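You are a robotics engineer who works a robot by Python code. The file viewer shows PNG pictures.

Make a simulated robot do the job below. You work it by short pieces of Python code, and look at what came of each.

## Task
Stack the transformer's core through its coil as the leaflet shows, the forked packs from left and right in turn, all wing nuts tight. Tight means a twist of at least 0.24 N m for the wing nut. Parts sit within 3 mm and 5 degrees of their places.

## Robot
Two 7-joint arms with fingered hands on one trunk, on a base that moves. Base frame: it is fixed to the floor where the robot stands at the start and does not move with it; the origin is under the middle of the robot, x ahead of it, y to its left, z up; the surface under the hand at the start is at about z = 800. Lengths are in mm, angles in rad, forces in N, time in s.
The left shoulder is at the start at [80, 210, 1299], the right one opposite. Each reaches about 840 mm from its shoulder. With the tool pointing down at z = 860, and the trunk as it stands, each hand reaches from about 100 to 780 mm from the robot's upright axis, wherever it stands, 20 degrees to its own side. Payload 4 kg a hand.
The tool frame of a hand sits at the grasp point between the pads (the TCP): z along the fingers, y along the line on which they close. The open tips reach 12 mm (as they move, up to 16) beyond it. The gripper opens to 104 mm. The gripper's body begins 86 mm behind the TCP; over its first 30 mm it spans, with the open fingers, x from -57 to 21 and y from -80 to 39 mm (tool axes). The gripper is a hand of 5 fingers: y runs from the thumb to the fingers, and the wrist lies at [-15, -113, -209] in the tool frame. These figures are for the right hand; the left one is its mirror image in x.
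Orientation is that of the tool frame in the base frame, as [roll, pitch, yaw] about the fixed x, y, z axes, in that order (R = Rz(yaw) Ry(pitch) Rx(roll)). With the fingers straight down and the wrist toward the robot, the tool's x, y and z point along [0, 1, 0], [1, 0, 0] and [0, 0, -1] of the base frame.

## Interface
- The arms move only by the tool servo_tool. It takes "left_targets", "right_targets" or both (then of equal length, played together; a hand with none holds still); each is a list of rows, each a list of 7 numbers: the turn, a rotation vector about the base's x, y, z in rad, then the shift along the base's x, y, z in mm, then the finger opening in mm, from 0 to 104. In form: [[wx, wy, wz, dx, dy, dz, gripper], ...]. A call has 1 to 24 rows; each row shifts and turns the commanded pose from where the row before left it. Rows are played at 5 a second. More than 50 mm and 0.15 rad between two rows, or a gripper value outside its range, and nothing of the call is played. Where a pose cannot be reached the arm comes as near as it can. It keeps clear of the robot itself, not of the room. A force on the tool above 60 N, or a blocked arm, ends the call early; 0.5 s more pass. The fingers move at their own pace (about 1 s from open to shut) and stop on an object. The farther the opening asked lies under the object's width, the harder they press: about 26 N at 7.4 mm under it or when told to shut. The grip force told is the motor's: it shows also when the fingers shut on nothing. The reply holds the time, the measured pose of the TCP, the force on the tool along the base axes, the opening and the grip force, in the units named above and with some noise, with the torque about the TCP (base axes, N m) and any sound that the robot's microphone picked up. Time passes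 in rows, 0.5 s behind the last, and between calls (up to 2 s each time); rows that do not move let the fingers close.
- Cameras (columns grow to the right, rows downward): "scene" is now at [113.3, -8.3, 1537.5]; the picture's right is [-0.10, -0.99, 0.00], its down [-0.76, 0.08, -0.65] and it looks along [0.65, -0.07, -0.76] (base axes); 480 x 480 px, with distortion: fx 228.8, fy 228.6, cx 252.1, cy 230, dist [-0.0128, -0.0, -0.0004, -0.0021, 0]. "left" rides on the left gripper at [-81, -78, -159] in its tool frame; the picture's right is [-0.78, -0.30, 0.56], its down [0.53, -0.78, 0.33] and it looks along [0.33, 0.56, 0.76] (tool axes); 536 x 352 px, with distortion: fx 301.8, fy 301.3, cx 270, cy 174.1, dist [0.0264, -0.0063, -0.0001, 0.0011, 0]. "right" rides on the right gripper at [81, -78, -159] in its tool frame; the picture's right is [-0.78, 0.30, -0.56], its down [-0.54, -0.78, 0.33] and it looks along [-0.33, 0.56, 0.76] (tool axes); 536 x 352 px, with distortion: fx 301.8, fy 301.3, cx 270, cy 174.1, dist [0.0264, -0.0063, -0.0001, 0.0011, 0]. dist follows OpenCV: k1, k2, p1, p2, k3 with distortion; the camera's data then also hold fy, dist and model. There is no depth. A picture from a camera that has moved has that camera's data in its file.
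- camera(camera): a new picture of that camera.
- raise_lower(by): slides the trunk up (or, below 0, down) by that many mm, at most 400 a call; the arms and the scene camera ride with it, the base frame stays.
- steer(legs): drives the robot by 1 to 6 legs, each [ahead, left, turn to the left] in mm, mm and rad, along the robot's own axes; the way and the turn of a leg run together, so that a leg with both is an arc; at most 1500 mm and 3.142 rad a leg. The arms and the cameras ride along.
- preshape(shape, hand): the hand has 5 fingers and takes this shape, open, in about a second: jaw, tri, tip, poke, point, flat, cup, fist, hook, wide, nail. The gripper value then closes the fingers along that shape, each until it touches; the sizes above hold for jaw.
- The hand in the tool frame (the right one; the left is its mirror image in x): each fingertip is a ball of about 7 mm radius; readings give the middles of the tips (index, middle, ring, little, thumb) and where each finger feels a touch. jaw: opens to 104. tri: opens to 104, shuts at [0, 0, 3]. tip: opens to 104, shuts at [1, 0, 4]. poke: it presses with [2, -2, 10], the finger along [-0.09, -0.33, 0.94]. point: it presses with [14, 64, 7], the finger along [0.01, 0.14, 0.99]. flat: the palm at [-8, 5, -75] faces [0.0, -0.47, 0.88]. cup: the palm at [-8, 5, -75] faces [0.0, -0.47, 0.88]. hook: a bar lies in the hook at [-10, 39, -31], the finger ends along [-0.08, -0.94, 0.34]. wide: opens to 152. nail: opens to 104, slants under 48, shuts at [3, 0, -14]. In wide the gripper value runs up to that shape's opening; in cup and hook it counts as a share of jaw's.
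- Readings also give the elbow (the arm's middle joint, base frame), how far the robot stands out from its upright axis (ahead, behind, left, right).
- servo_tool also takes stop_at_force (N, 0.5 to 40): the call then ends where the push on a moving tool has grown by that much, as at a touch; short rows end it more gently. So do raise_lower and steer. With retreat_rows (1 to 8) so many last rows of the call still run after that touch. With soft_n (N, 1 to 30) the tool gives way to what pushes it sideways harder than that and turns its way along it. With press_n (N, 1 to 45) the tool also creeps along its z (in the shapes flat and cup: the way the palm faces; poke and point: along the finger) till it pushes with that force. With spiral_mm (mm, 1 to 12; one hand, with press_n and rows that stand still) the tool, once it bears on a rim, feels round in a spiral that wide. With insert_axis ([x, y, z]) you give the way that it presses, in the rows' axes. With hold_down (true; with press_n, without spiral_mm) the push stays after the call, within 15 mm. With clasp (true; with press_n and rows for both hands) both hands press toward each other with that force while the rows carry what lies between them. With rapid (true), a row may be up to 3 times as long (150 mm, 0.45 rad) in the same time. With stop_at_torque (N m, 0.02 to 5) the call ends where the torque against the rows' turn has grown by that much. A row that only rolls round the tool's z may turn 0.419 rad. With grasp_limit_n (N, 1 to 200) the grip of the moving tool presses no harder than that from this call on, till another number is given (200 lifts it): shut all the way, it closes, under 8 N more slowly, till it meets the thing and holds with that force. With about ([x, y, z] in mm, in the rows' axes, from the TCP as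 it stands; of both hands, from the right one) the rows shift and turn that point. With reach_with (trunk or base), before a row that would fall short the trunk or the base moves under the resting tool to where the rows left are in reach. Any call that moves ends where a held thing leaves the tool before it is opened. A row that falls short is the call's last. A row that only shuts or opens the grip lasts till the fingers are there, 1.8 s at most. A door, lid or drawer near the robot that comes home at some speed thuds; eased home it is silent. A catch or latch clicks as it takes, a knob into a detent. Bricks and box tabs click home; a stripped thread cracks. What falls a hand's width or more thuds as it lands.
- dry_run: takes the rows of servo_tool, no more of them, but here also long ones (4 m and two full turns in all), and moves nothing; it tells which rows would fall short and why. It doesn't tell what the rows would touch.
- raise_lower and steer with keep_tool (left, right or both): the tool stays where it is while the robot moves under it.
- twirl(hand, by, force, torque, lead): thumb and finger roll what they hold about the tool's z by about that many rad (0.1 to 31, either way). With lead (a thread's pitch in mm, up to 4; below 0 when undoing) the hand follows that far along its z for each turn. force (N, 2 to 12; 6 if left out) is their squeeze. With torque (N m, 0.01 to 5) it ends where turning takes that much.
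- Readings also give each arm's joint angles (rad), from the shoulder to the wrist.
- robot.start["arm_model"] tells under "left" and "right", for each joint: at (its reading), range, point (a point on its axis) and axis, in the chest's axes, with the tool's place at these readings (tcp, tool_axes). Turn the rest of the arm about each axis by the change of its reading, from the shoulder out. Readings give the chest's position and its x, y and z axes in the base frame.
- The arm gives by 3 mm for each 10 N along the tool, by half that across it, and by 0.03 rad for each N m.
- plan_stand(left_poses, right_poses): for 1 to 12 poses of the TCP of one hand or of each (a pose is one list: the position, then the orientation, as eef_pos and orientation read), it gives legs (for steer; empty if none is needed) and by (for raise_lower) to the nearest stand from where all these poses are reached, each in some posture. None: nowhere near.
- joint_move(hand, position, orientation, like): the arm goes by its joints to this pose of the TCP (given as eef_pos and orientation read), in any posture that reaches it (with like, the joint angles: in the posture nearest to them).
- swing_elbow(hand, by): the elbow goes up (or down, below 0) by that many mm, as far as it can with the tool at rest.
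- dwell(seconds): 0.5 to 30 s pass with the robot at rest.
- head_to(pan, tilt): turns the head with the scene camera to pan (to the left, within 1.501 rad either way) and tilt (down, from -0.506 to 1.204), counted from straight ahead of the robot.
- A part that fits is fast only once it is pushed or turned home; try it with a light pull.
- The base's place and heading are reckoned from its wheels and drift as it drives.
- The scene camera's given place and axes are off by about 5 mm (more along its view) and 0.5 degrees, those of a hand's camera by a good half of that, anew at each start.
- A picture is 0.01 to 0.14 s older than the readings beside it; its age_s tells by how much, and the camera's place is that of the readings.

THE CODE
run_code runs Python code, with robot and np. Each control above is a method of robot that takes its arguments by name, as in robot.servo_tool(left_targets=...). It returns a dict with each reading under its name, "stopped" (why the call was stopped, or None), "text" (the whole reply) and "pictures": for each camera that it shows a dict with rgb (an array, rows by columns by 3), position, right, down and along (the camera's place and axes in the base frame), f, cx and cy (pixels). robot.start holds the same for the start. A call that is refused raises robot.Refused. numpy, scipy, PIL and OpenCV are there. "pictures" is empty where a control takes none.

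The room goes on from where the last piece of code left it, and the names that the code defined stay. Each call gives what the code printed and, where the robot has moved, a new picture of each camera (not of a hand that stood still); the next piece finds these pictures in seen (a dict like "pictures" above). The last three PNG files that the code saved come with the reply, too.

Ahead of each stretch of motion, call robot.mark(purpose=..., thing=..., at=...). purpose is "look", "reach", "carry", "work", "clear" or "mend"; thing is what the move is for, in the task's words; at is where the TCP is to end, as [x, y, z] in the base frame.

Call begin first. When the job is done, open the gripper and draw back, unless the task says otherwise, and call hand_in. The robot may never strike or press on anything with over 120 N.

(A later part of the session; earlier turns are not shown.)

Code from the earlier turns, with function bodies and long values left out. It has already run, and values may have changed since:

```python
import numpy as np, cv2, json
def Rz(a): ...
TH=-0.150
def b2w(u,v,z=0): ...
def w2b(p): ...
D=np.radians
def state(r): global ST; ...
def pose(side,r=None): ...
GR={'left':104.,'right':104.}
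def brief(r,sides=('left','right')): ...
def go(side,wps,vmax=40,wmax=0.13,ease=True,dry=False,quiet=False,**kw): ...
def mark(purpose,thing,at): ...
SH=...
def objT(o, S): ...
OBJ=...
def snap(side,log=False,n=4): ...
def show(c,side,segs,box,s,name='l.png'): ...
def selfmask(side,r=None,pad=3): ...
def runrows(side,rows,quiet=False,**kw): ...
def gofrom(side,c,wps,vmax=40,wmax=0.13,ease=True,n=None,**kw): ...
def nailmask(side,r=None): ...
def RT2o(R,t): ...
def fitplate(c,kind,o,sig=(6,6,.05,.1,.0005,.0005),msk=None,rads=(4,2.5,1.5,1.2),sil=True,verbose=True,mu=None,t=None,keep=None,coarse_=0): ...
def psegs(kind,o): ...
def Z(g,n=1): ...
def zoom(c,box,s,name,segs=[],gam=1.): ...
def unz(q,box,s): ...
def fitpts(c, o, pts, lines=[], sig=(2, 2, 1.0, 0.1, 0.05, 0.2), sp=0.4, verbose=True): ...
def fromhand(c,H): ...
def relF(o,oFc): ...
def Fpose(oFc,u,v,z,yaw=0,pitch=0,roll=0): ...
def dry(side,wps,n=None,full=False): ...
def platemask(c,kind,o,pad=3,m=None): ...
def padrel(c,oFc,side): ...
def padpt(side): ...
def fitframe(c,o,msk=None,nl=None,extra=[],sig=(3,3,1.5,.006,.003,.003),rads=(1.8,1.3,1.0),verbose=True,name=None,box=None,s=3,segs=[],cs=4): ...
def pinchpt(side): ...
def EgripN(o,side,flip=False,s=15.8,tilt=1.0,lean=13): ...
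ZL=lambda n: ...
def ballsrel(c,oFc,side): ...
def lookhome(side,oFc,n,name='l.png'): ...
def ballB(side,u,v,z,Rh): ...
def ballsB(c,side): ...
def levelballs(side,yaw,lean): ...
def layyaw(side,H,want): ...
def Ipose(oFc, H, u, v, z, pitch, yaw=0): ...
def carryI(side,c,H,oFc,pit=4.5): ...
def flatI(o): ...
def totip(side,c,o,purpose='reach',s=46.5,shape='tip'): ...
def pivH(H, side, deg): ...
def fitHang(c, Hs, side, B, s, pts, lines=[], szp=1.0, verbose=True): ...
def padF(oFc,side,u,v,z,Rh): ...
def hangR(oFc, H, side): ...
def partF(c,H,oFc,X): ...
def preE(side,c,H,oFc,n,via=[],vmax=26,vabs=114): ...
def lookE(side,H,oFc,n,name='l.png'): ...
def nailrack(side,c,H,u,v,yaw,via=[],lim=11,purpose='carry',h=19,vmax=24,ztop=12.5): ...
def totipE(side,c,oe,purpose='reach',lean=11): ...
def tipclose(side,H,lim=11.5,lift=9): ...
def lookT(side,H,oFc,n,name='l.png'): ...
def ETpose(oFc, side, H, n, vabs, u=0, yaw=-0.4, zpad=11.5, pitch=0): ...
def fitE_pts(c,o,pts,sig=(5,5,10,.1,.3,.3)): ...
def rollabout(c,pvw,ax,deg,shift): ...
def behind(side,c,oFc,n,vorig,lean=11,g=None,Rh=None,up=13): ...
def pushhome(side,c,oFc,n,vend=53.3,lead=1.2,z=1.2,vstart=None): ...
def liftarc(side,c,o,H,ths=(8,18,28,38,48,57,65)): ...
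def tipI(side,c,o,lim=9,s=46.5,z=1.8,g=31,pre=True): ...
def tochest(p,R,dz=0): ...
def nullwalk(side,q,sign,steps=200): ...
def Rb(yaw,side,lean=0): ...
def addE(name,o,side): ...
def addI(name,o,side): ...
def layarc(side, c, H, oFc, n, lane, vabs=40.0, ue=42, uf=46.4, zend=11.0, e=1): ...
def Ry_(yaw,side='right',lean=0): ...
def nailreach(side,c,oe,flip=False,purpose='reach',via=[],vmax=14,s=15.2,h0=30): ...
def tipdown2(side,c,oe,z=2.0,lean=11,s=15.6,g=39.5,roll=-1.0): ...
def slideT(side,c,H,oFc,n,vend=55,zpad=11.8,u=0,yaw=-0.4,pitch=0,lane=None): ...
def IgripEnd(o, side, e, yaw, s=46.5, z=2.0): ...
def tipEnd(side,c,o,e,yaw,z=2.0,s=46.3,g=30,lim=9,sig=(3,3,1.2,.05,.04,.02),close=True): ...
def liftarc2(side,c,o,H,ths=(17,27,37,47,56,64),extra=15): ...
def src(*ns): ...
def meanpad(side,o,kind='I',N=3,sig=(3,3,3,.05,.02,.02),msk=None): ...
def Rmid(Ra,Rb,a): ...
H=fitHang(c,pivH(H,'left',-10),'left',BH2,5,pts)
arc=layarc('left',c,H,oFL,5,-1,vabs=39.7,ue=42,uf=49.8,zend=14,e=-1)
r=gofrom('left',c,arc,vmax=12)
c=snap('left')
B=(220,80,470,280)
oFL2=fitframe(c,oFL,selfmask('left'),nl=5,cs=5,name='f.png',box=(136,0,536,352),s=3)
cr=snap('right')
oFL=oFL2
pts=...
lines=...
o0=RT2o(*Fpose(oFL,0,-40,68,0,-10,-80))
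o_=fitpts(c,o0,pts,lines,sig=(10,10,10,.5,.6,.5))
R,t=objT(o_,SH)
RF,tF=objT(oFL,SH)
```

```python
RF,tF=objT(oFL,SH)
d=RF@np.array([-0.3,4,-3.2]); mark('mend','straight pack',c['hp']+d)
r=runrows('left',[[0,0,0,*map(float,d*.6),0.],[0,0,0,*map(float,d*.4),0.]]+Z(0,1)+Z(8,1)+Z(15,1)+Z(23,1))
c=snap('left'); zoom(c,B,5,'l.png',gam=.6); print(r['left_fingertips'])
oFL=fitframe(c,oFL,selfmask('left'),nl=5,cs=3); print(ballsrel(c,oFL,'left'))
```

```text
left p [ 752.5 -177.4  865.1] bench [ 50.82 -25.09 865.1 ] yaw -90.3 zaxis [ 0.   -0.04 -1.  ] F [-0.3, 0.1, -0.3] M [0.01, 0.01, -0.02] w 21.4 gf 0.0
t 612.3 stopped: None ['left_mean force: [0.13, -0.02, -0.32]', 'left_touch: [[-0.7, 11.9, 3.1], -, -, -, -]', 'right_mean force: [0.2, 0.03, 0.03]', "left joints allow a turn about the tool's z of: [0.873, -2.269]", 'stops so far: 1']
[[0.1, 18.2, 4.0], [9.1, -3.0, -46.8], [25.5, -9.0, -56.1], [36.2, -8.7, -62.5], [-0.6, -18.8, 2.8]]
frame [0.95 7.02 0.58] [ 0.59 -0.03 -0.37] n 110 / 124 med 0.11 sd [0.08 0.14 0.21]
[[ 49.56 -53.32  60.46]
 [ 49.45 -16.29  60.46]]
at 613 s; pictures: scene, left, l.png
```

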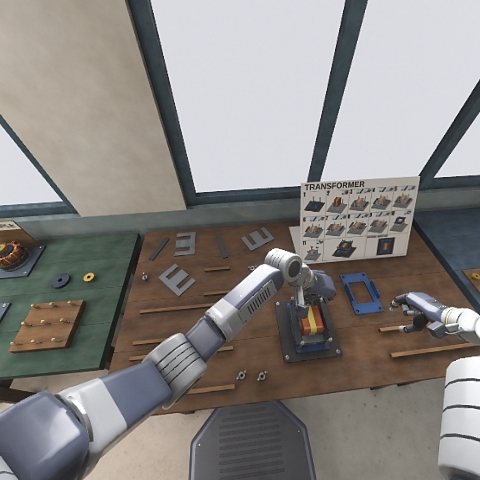

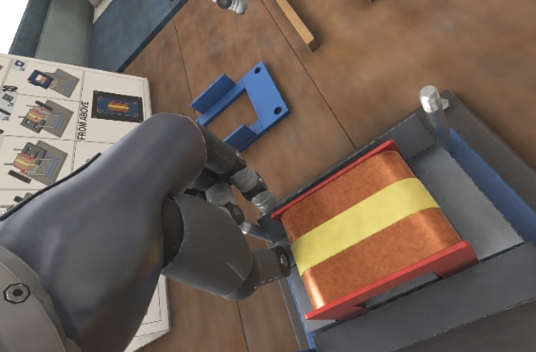

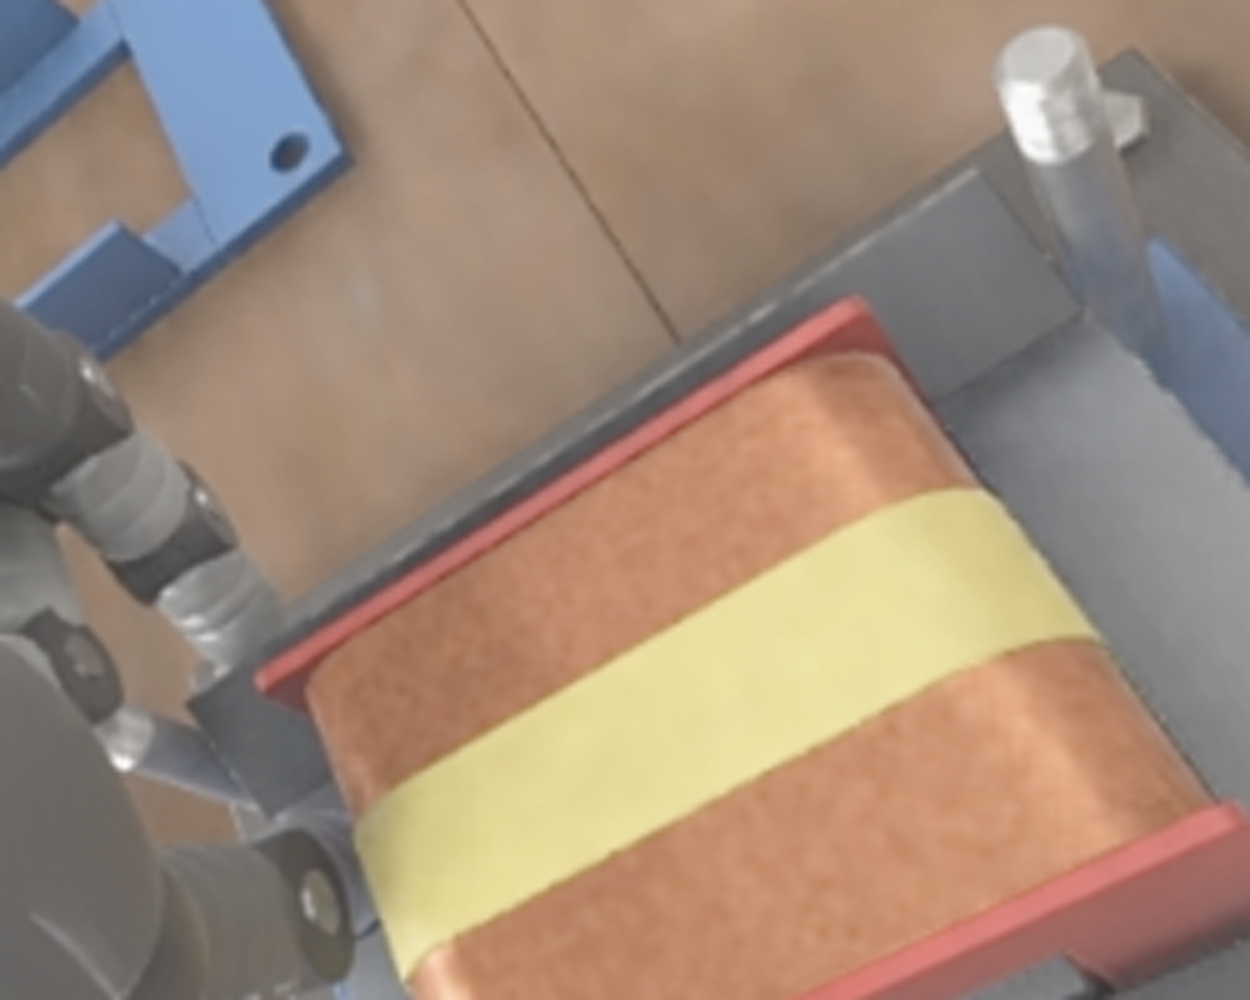

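```python
pts=[((57.15,-9.5,6),unz((186,712),B,5)),((-57.15,-9.5,6),unz((977,176),B,5)),((-57.15,9.5,6),unz((1083,305),B,5)),((57.15,9.5,6),unz((268,818),B,5))]
lines=[((57.15,-9.5,6),(-57.15,-9.5,6),unz((690,355),B,5)),((57.15,-9.5,0),(-57.15,-9.5,0),unz((680,342),B,5)),((57.15,9.5,6),(-57.15,9.5,6),unz((950,395),B,5))]
o0=RT2o(*Fpose(oFL,0,-40,55,0,0,-35))
o_=fitpts(c,o0,pts,lines,sig=(10,10,10,.5,.6,.5))
R,t=objT(o_,SH); RF,tF=objT(oFL,SH)
for X in [(x,y,z) for x in (-57.15,57.15) for y in (-9.5,9.5) for z in (0,6)]: print(X,RF.T@(R@np.array(X)+t-tF))
print(relF(o_,oFL))
zoom(c,B,5,'l.png',gam=.6,segs=psegs('I',o_))
```

```text
fit [  3.03 -32.3   58.03] [  0.88 -47.28   5.29] res [-1.2 -0.  -0.5 -1.9 -0.2  0.8  0.7 -0.7 -1.1 -1.7  0.6]
(-57.15, -9.5, 0) [-54.44 -44.04  69.44]
(-57.15, -9.5, 6) [-53.94 -39.64  73.49]
(-57.15, 9.5, 0) [-55.27 -31.14  55.52]
(-57.15, 9.5, 6) [-54.78 -26.74  59.57]
(57.15, -9.5, 0) [ 59.36 -47.59  59.34]
(57.15, -9.5, 6) [ 59.85 -43.18  63.38]
(57.15, 9.5, 0) [ 58.52 -34.69  45.41]
(57.15, 9.5, 6) [ 59.02 -30.29  49.46]
[  2.04 -39.36  57.43  -1.78   5.07 -47.38]
at 613 s; pictures: l.png
```

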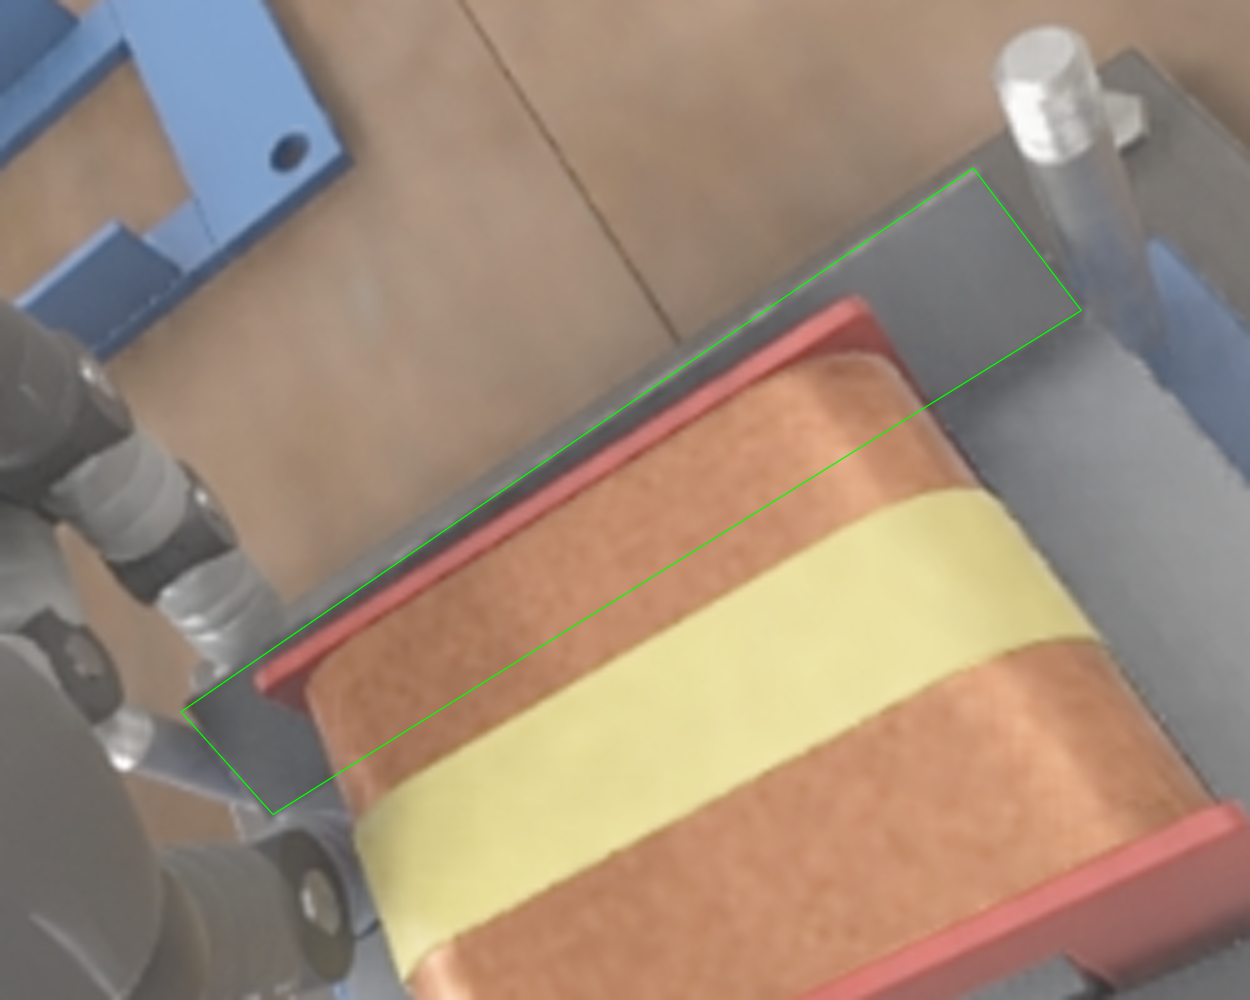

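```python
r=runrows('left',Z(28,1)+Z(35,1))
c=snap('left'); zoom(c,B,5,'l.png',gam=.6); print(r['left_fingertips'])
```

```text
left p [ 752.5 -177.3  865.1] bench [ 50.8  -24.99 865.1 ] yaw -90.3 zaxis [ 0.   -0.04 -1.  ] F [0.3, 0.7, -0.9] M [-0.01, 0.02, 0.0] w 33.1 gf 0.0
t 613.7 stopped: None ['left_mean force: [-0.13, -0.05, -0.09]', 'right_mean force: [0.2, -0.17, -0.24]', "left joints allow a turn about the tool's z of: [0.873, -2.269]", 'stops so far: 1']
[[0.1, 25.3, 3.6], [9.1, -3.0, -46.8], [24.9, -6.6, -56.2], [35.6, -7.8, -61.6], [0.1, -25.1, 2.7]]
at 614 s; pictures: scene, left, l.png
```

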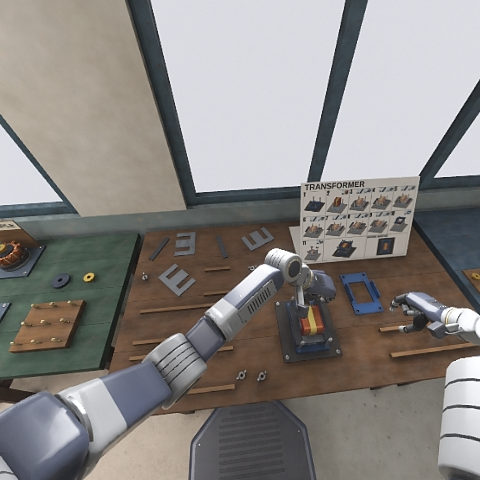

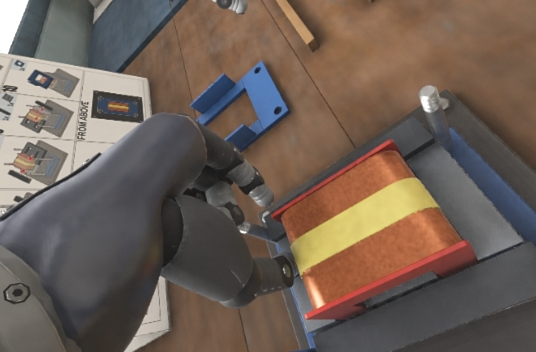

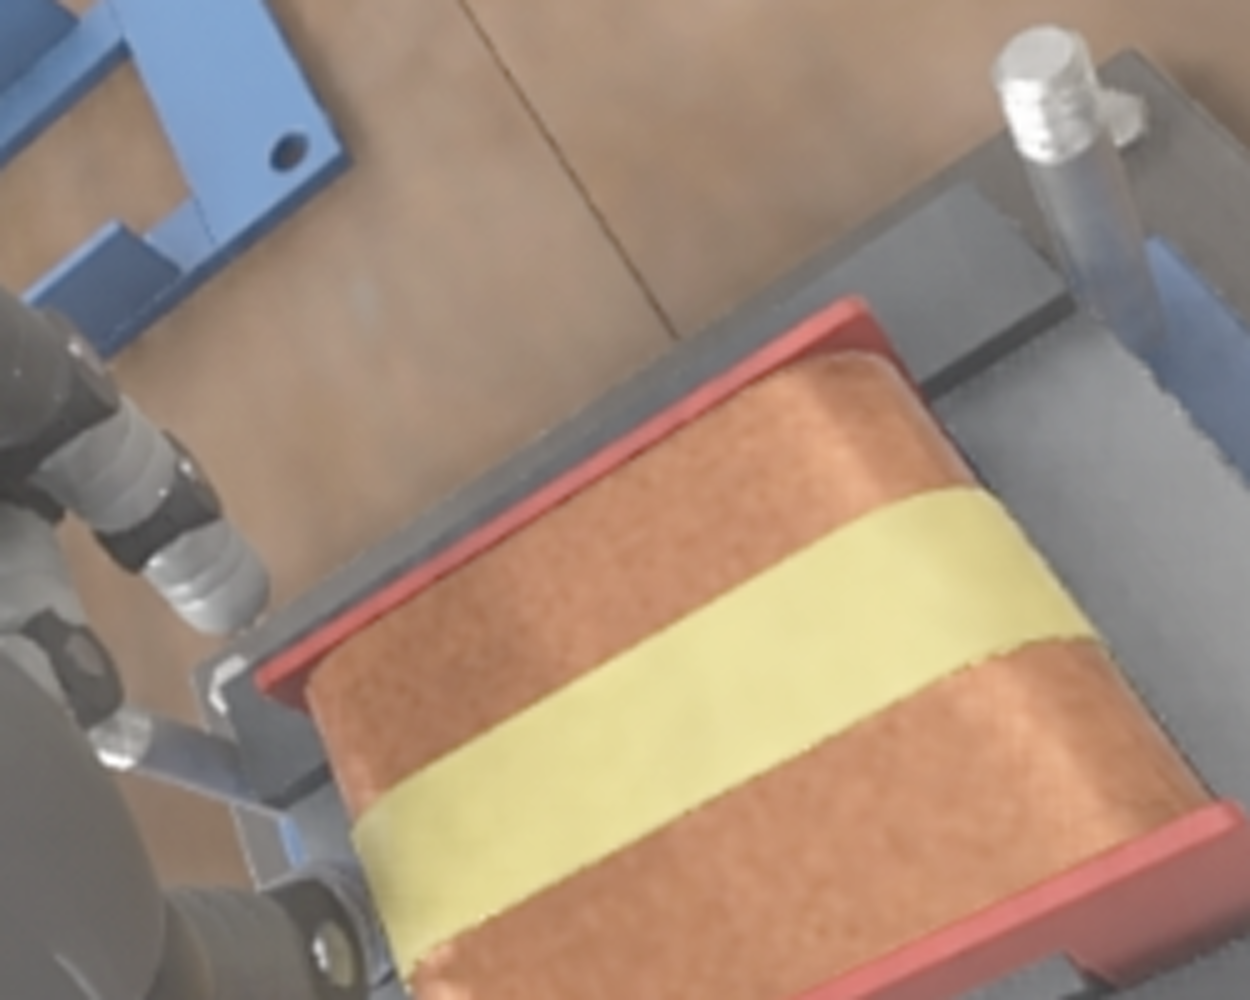

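```python
pts=[((-57.15,-9.5,6),unz((970,182),B,5)),((-57.15,9.5,6),unz((1068,288),B,5)),((57.15,9.5,6),unz((268,796),B,5)),((57.15,-9.5,6),unz((222,688),B,5))]
o_=fitpts(c,RT2o(*Fpose(oFL,0,-42,ZL(5))),pts,sig=(5,5,.3,.1,.003,.003)); print(relF(o_,oFL))
for k in ('E3','E4','E5','I4','I5','T'): print(k,OBJ[k][1][:3],np.degrees(OBJ[k][1][3]))
print({k:ST[k] for k in ST if 'base' in k or 'chest' in k or 'stand' in k})
oe=OBJ['E3'][1]
for flip in (False,True):
    pg,Rg=EgripN(oe,'left',flip=flip,s=14.8); print(flip,w2b(pg),np.degrees(np.arctan2(Rg[1,1],Rg[0,1])-TH))
    dry('left',[(c['hp']+[0,0,70],c['hR'],35),(pg+[0,0,90],Rg,35),(pg,Rg,35)])
```

```text
fit [  1.95 -33.71  48.35] [ 1.49  0.01 -0.19] res [-0.  -1.1  1.  -0.1 -1.5  1.5 -0.7 -0.7]
[  0.89 -40.76  47.75   0.9    0.17   0.04]
E3 [191.53 432.76   0.  ] -44.50965815447127
E4 [365.8  386.19   0.  ] 91.94854903179684
E5 [346.22 105.48   0.  ] 27.492677331049798
I4 [337.25 260.9    0.  ] 15.1497975720917
I5 [321.58 518.11   0.  ] -26.21997775146361
T [  94.48 -209.88    0.  ] 1.3479781403202513
{'stands out': [455.0, 270.0, 298.0, 548.0], 'chest position': [402.0, 106.5, 1305.1], 'chest axes': [[0.9904, -0.1383, -0.0014], [0.1383, 0.9904, 0.0018], [0.0011, -0.0019, 1.0]]}
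False [203.55 420.77 792.81] 45.26536910324588
every row is in reach
True [200.63 424.   792.81] -134.73463089675414
left hand would fall short: row 2, 3 (row 2: joint 4 at its end (1 is at the shoulder); short by 45.0 mm and 0.07 rad; the last pose is in reach with the trunk moved by -200.0 mm; with reach_with the robot looks for a place from which the rows are in reach)
at 614 s; pictures: scene
```

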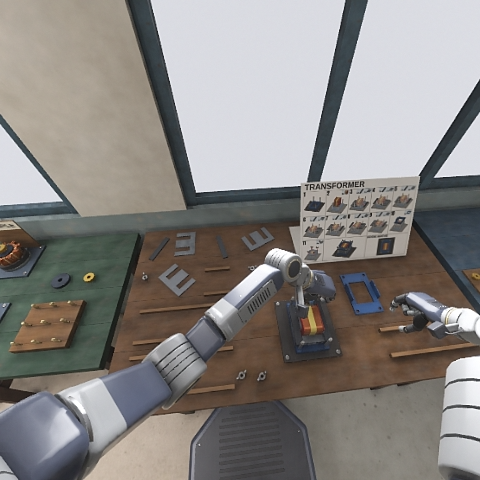

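```python
c=snap('left'); oe=OBJ['E3'][1].copy()
pg,Rg=EgripN(oe,'left',flip=False,s=14.8)
mark('clear','straight pack',c['hp']+[0,0,65])
r=gofrom('left',c,[(c['hp']+[0,0,62],c['hR'],35)],vmax=22,quiet=True,ease=False)
mark('reach','forked pack',pg)
p,R=pose('left')
r=go('left',[(b2w(150,250,935),Rmid(R,Rg,.66),37),(pg+[0,0,62],Rg,37)],vmax=36,wmax=.135)
r=state(robot.preshape(shape='nail',hand='left')); GR['left']=104
c=snap('left'); oe=fitplate(c,'E',oe,sig=(6,6,1.5,.08,.005,.005),msk=nailmask('left'),coarse_=10)
show(c,'left',psegs('E',oe),(136,0,536,352),3)
```

```text
left p [969.7 239.7 855.1] bench [203.25 419.79 855.1 ] yaw 45.02 zaxis [ 0.12 -0.19 -0.97] F [0.5, -1.0, 0.2] M [-0.02, 0.01, -0.01] w 35.2 gf 0.1
t 619.3 stopped: None ["left joints allow a turn about the tool's z of: [3.491, -2.443]", 'stops so far: 1']
fit E [191.53 433.4   -1.02] [-44.35  -0.06   0.01] n 169 med 0.06 bias -0.02 sd [0.07 0.1  0.27] [0.06 0.19 0.2 ]
at 620 s; pictures: scene, left, l.png
```

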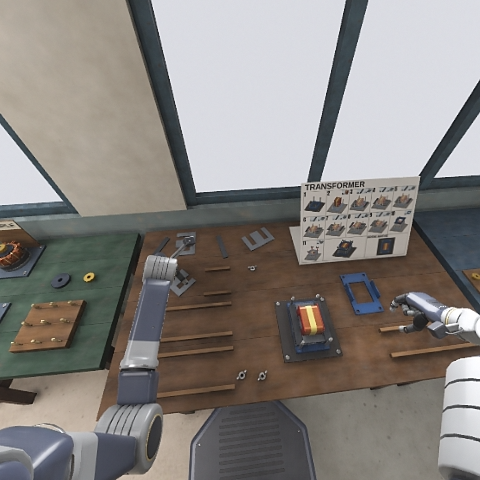

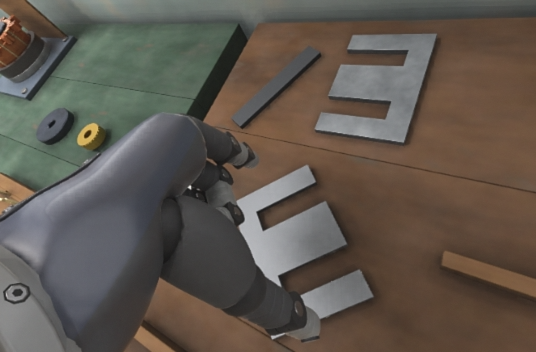

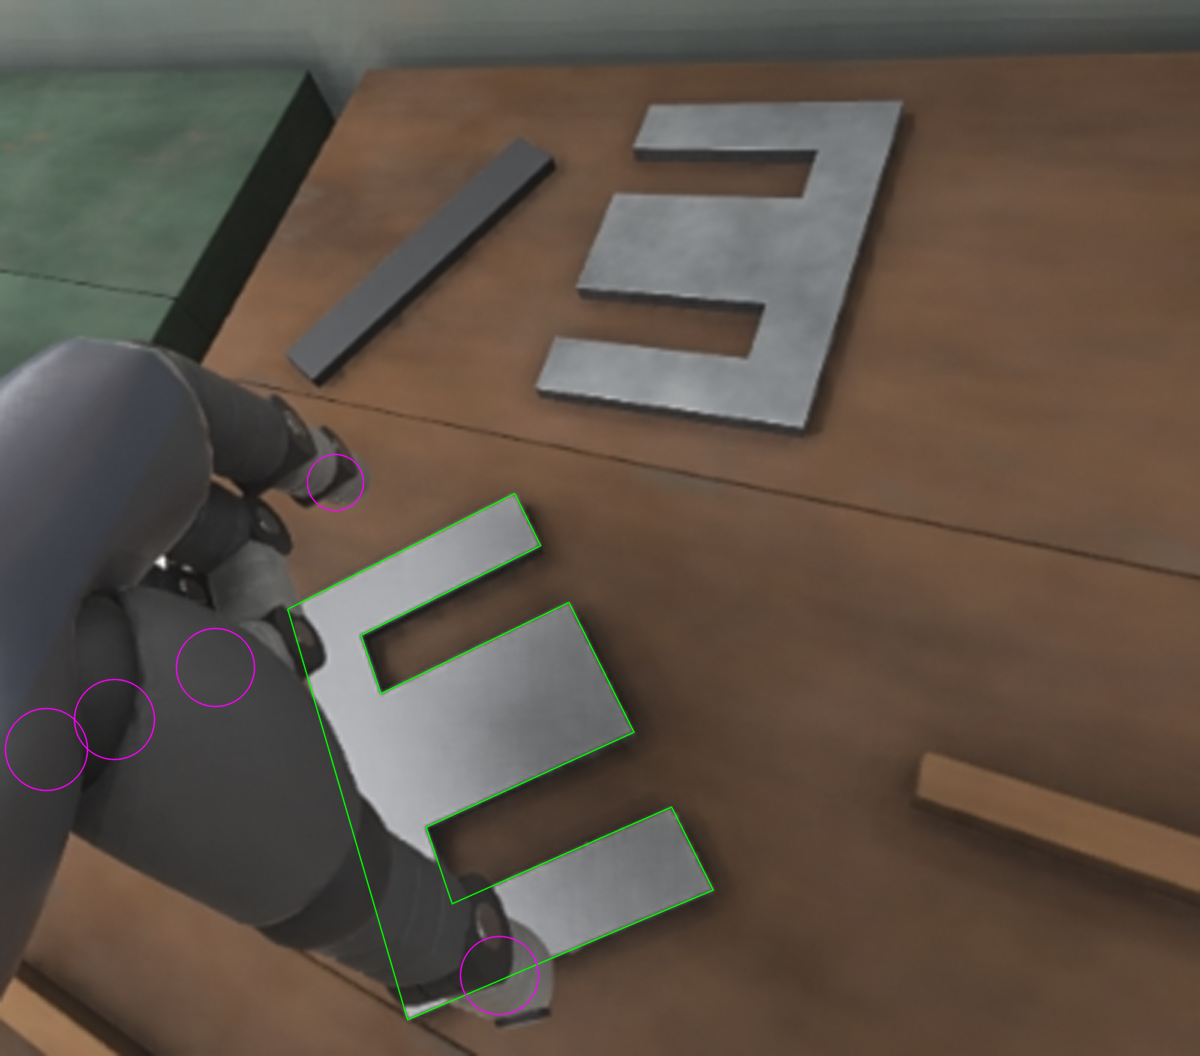

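```python
for k in ('I5','E4'):
    OBJ[k]=(OBJ[k][0],fitplate(c,k[0],OBJ[k][1],sig=(6,6,1.0,.08,.002,.002),msk=nailmask('left'),coarse_=6)) if isinstance(OBJ[k],tuple) else [OBJ[k][0],fitplate(c,k[0],OBJ[k][1],sig=(6,6,1.0,.08,.002,.002),msk=nailmask('left'),coarse_=6)]
c,oe,H,r=nailreach('left',c,oe,flip=False,s=14.8)
pz=H[0].T@(pinchpt('left')-H[1])
if abs(pz[1])<2.5 and abs(pz[0]-14.8)<2.5 and pz[2]<2.5:
    r=nailrack('left',c,H,48,418,-90,h=23,vmax=18,ztop=11.5)
c=snap('left'); zoom(c,(136,0,536,352),3,'l.png')
```

```text
fit I [327.71 514.39   0.01] [-25.4   0.    0. ] n 63 med 0.06 bias 0.01 sd [5.44 2.73 0.98] [0.21 0.11 0.11]
fit E [366.18 387.22  -1.15] [92.04  0.01  0.03] n 224 med 0.08 bias 0.04 sd [0.22 0.08 0.28] [0.06 0.08 0.09]
fit E [191.22 433.87  -0.95] [-44.48   0.15   0.18] n 140 med 0.08 bias -0.05 sd [0.06 0.09 0.22] [0.05 0.18 0.26]
fit E [191.38 434.83  -1.43] [-44.48   0.09   0.02] n 125 med 0.07 bias -0.07 sd [0.06 0.09 0.23] [0.06 0.17 0.31]
down: pinch in E [15.25 -0.07  3.68] [-0.1, 1.6, 2.9] [-3.0, 26.1, -13.6] [-1.5, -25.7, -14.4]
  touch in E [ 14.25 -37.72   7.11]
at 624 s; pictures: scene, left, l.png
```

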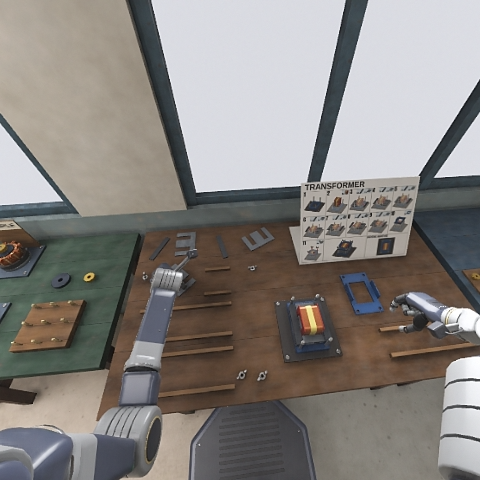

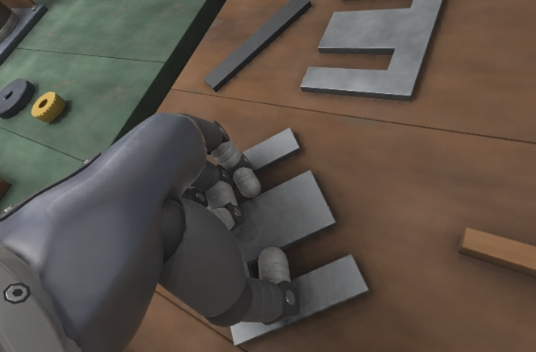

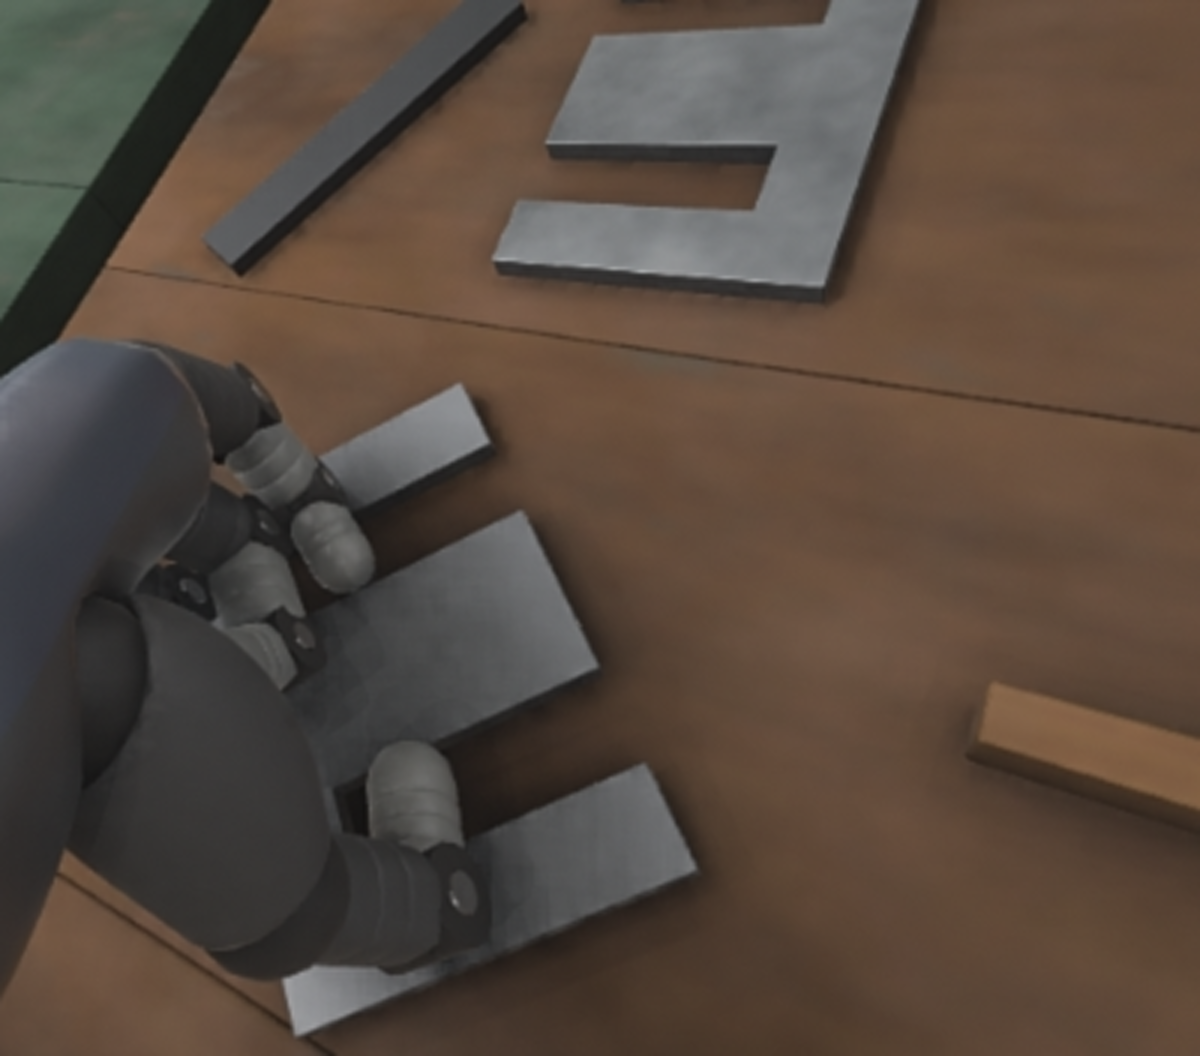

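```python
r=nailrack('left',c,H,48,418,-90,h=23,vmax=18,ztop=11.5)
c=snap('left'); zoom(c,(136,0,536,352),3,'l.png')
```

```text
shut 32.7 10.9 [0.5, 0.6, 2.5] [[1.0, 19.3, -9.6], None, None, None, [2.5, -20.6, -9.0]] None
left p [813.  244.1 811.3] bench [ 47.65 400.72 811.3 ] yaw -0.05 zaxis [-0.05 -0.23 -0.97] F [-0.2, 0.0, 0.2] M [-0.01, -0.09, -0.03] w 32.1 gf 10.4
t 628.6 stopped: None ['left_touch: [[2.1, 18.4, -8.6], -, -, -, [0.9, -18.7, -6.4]]', "left joints allow a turn about the tool's z of: [3.316, -2.269]", 'stops so far: 1']
[0.5, 2.4, 5.2] [[1.5, 36.8, -10.8], None, None, None, [1.6, -39.5, -10.3]]
at 630 s; pictures: scene, left, l.png
```

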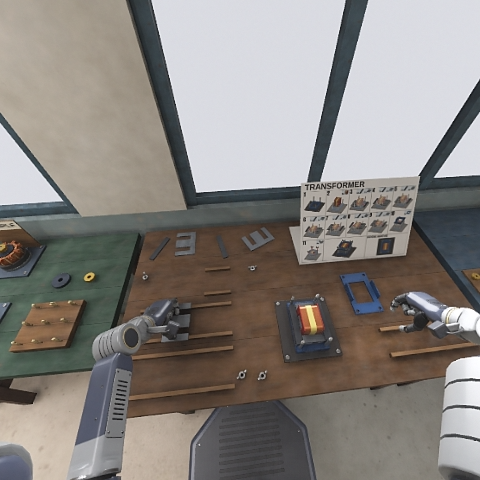

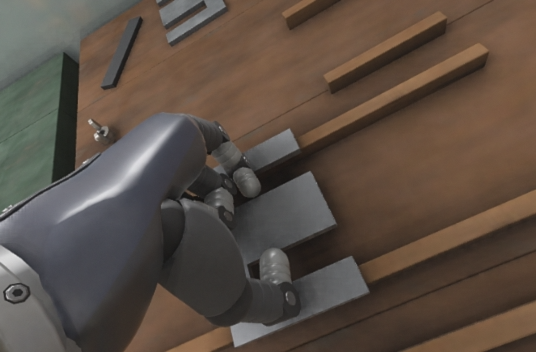

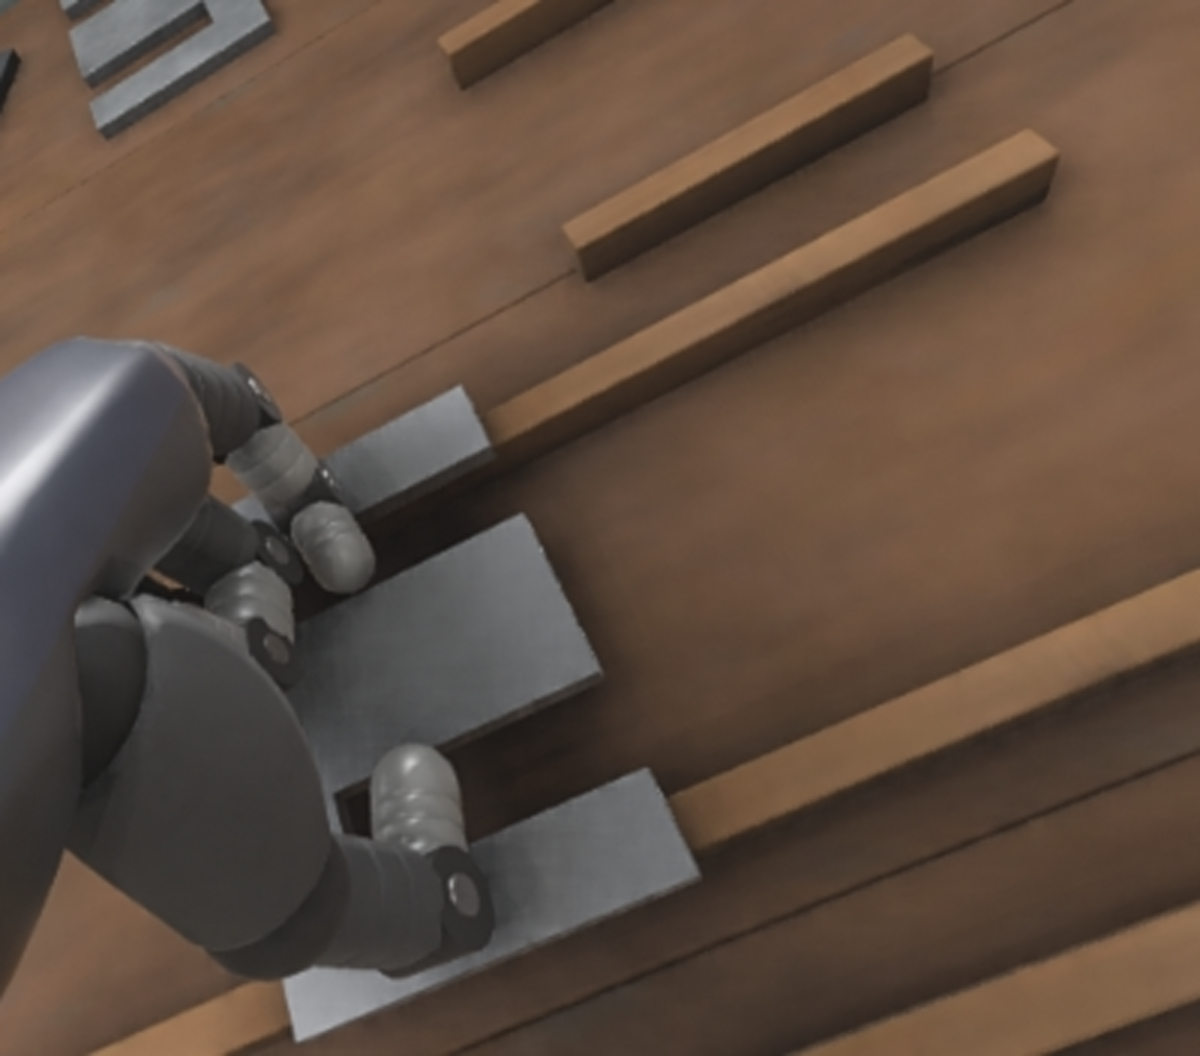

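```python
brief(ST,('left',)); print(GR)
c=snap('left'); oe=fitplate(c,'E',fromhand(c,H),sig=(2,2,1.5,.05,.03,.03),msk=nailmask('left'))
if abs(oe[0]-48)<6 and abs(oe[1]-418)<6 and abs(oe[2]-11.5)<3 and GR['left']==37:
    c,oe=totipE('left',c,oe)
    c,oe,H,r=tipdown2('left',c,oe,z=2.0)
    show(c,'left',psegs('E',oe),(136,0,536,352),3)
```

```text
left p [813.9 244.6 810. ] bench [ 48.47 401.35 810.  ] yaw -0.13 zaxis [-0.05 -0.22 -0.97] F [0.5, 2.4, 5.2] M [0.03, 0.12, -0.03] w 36.7 gf 0.1
t 630.3 stopped: None ['left_mean force: [0.31, 0.15, 2.31]', 'left_touch: [[1.5, 36.8, -10.8], -, -, -, [1.6, -39.5, -10.3]]', 'right_mean force: [0.08, 0.03, -0.13]', "left joints allow a turn about the tool's z of: [3.142, -2.269]", 'stops so far: 1']
{'left': 37.0, 'right': 39.0}
fit E [ 48.73 418.84  12.06] [-89.99   0.08   0.27] n 127 med 0.09 bias -0.05 sd [0.09 0.07 0.26] [0.06 0.19 0.31]
fit E [ 49.04 418.81  13.42] [-89.87  -0.34   0.33] n 170 med 0.08 bias -0.0 sd [0.11 0.07 0.27] [0.06 0.2  0.23]
fit E [ 47.26 417.91  13.4 ] [-89.94  -0.05   0.14] n 147 med 0.09 bias -0.05 sd [0.09 0.08 0.23] [0.07 0.18 0.31]
down None [0.8, -0.2, 0.6] [None, None, None, None, [-0.1, -37.9, -0.6]]
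fit E [ 46.69 417.44  13.3 ] [-89.91   0.07   0.71] n 137 med 0.1 bias -0.05 sd [0.1  0.07 0.22] [0.06 0.17 0.29]
pinch in E [16.   -0.78  2.42] thumb [ 16.01 -19.79   2.58] index [16.04 18.22  2.06]
at 636 s; pictures: scene, left, l.png
```

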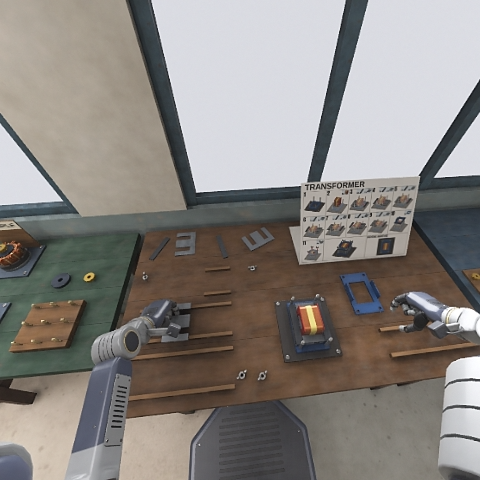

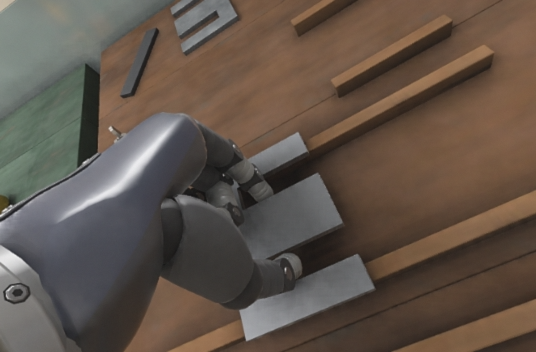

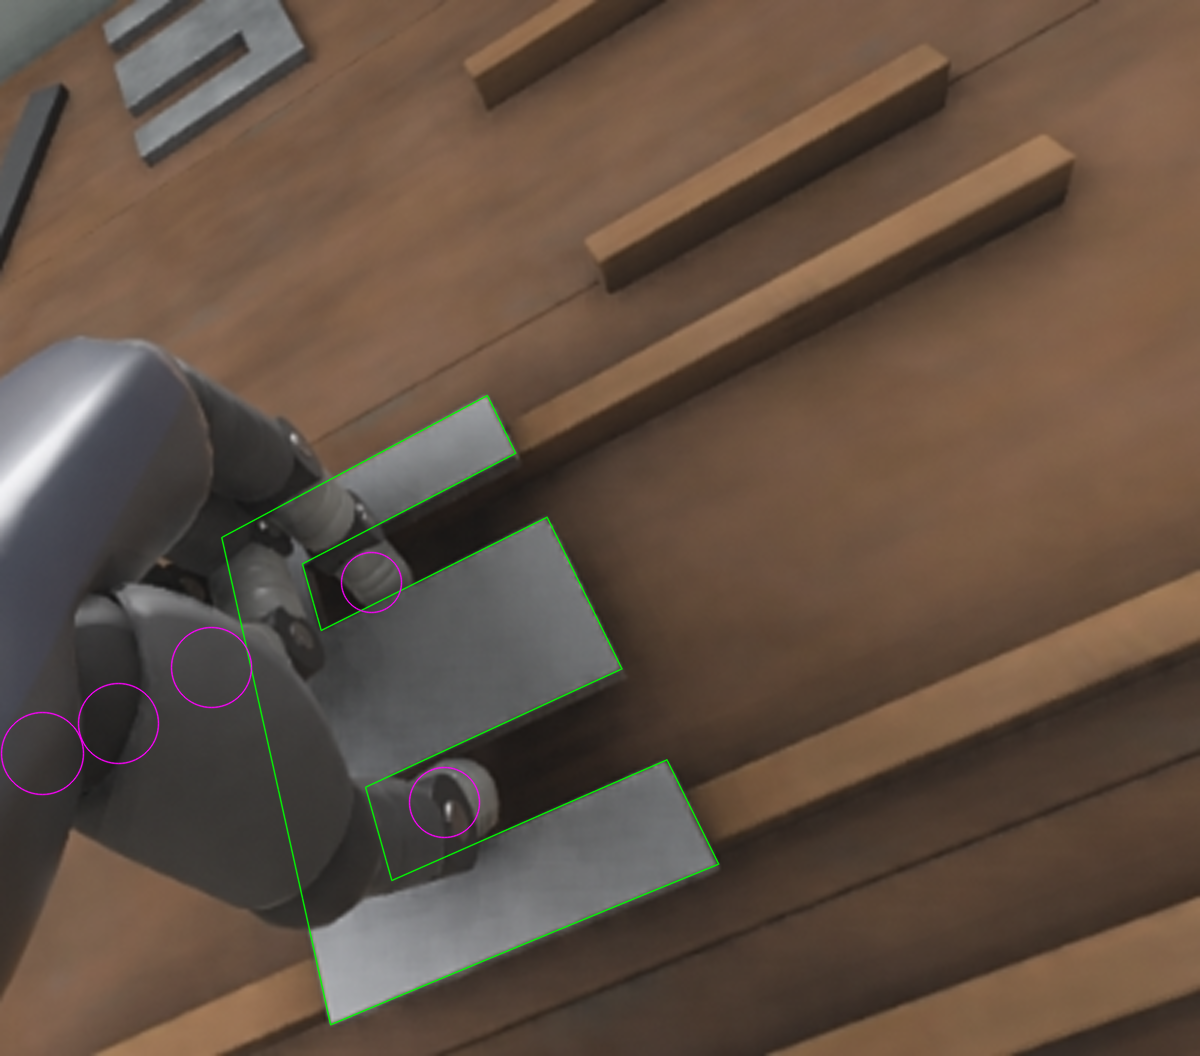

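```python
c,o,H,r=tipclose('left',H)
pz=H[0].T@(padpt('left')-H[1]); lean=np.degrees(np.arcsin(H[0][2,0]))
if 1.2<pz[2]<4 and r['left_gripper_force']>9:
    oF0=np.array([0.3,5.8,-0.3,D(.6),0,-.003])
    p1,R1=ETpose(oF0,'left',H,5,150,pitch=1.5); p2,R2=ETpose(oF0,'left',H,5,115,pitch=1.5)
    mark('carry','forked pack',ETpose(oF0,'left',H,5,55.5,pitch=1.5)[0])
    r=gofrom('left',c,[(c['hp']+[0,0,22]+Rz(TH)@np.array([-3,-25,0]),c['hR'],0),(p1,R1,0),(p2,R2,0)],vmax=26)
    oFL=fitframe(snap('left'),oF0,platemask(snap('left'),'E',fromhand(snap('left'),H),m=selfmask('left')),nl=5,cs=6)
    c,o,H,oFL=lookT('left',H,oFL,5)
```

```text
shut 34.0 11.7 [[0.4, 19.6, 4.4], None, None, None, [0.2, -18.0, 2.4]] [0.3, -0.2, 0.5]
left p [812.5 248.1 827.6] bench [ 46.56 404.6  827.6 ] yaw 0.41 zaxis [-0.01 -0.19 -0.98] F [0.2, -0.5, -2.0] M [-0.02, 0.03, 0.02] w 33.1 gf 11.3
t 637.6 stopped: None ['left_touch: [[-0.2, 19.8, 3.8], -, -, -, [0.2, -18.4, 2.9]]', "left joints allow a turn about the tool's z of: [3.491, -2.094]", 'stops so far: 1']
fit E [ 47.44 418.42  20.93] [-89.72  -0.43  -0.95] n 140 med 0.11 bias -0.07 sd [0.09 0.08 0.21] [0.06 0.16 0.28]
pinch in E [16.14 -0.69  2.46] lean 9.8
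left p [721.5 -40.  865.7] bench [ -0.37 106.14 865.7 ] yaw 0.09 zaxis [ 0.   -0.15 -0.99] F [-0.2, 0.0, -3.0] M [0.0, 0.02, 0.02] w 33.4 gf 11.7
t 641.6 stopped: None ['left_touch: [[-0.3, 20.4, 3.4], -, -, -, [1.0, -17.9, 3.1]]', "left joints allow a turn about the tool's z of: [4.363, -2.618]", 'stops so far: 1']
frame [ 0.66  6.21 -0.27] [ 0.56 -0.03 -0.3 ] n 129 / 147 med 0.18 sd [0.07 0.08 0.29]
frame [ 0.68  6.22 -0.16] [ 0.56 -0.03 -0.37] n 123 / 145 med 0.16 sd [0.07 0.09 0.3 ]
fit E [  1.76 121.63  58.48] [-93.19   0.69   1.71] n 139 med 0.09 bias -0.01 sd [0.09 0.07 0.19] [0.06 0.16 0.24]
pinch in E [16.73 -0.96  3.15] lean 10.0
rel [  2.6  115.36  58.69 -93.75   1.72   0.32] pad [ 0.52 98.64 61.32]
at 642 s; pictures: scene, left, l.png
```

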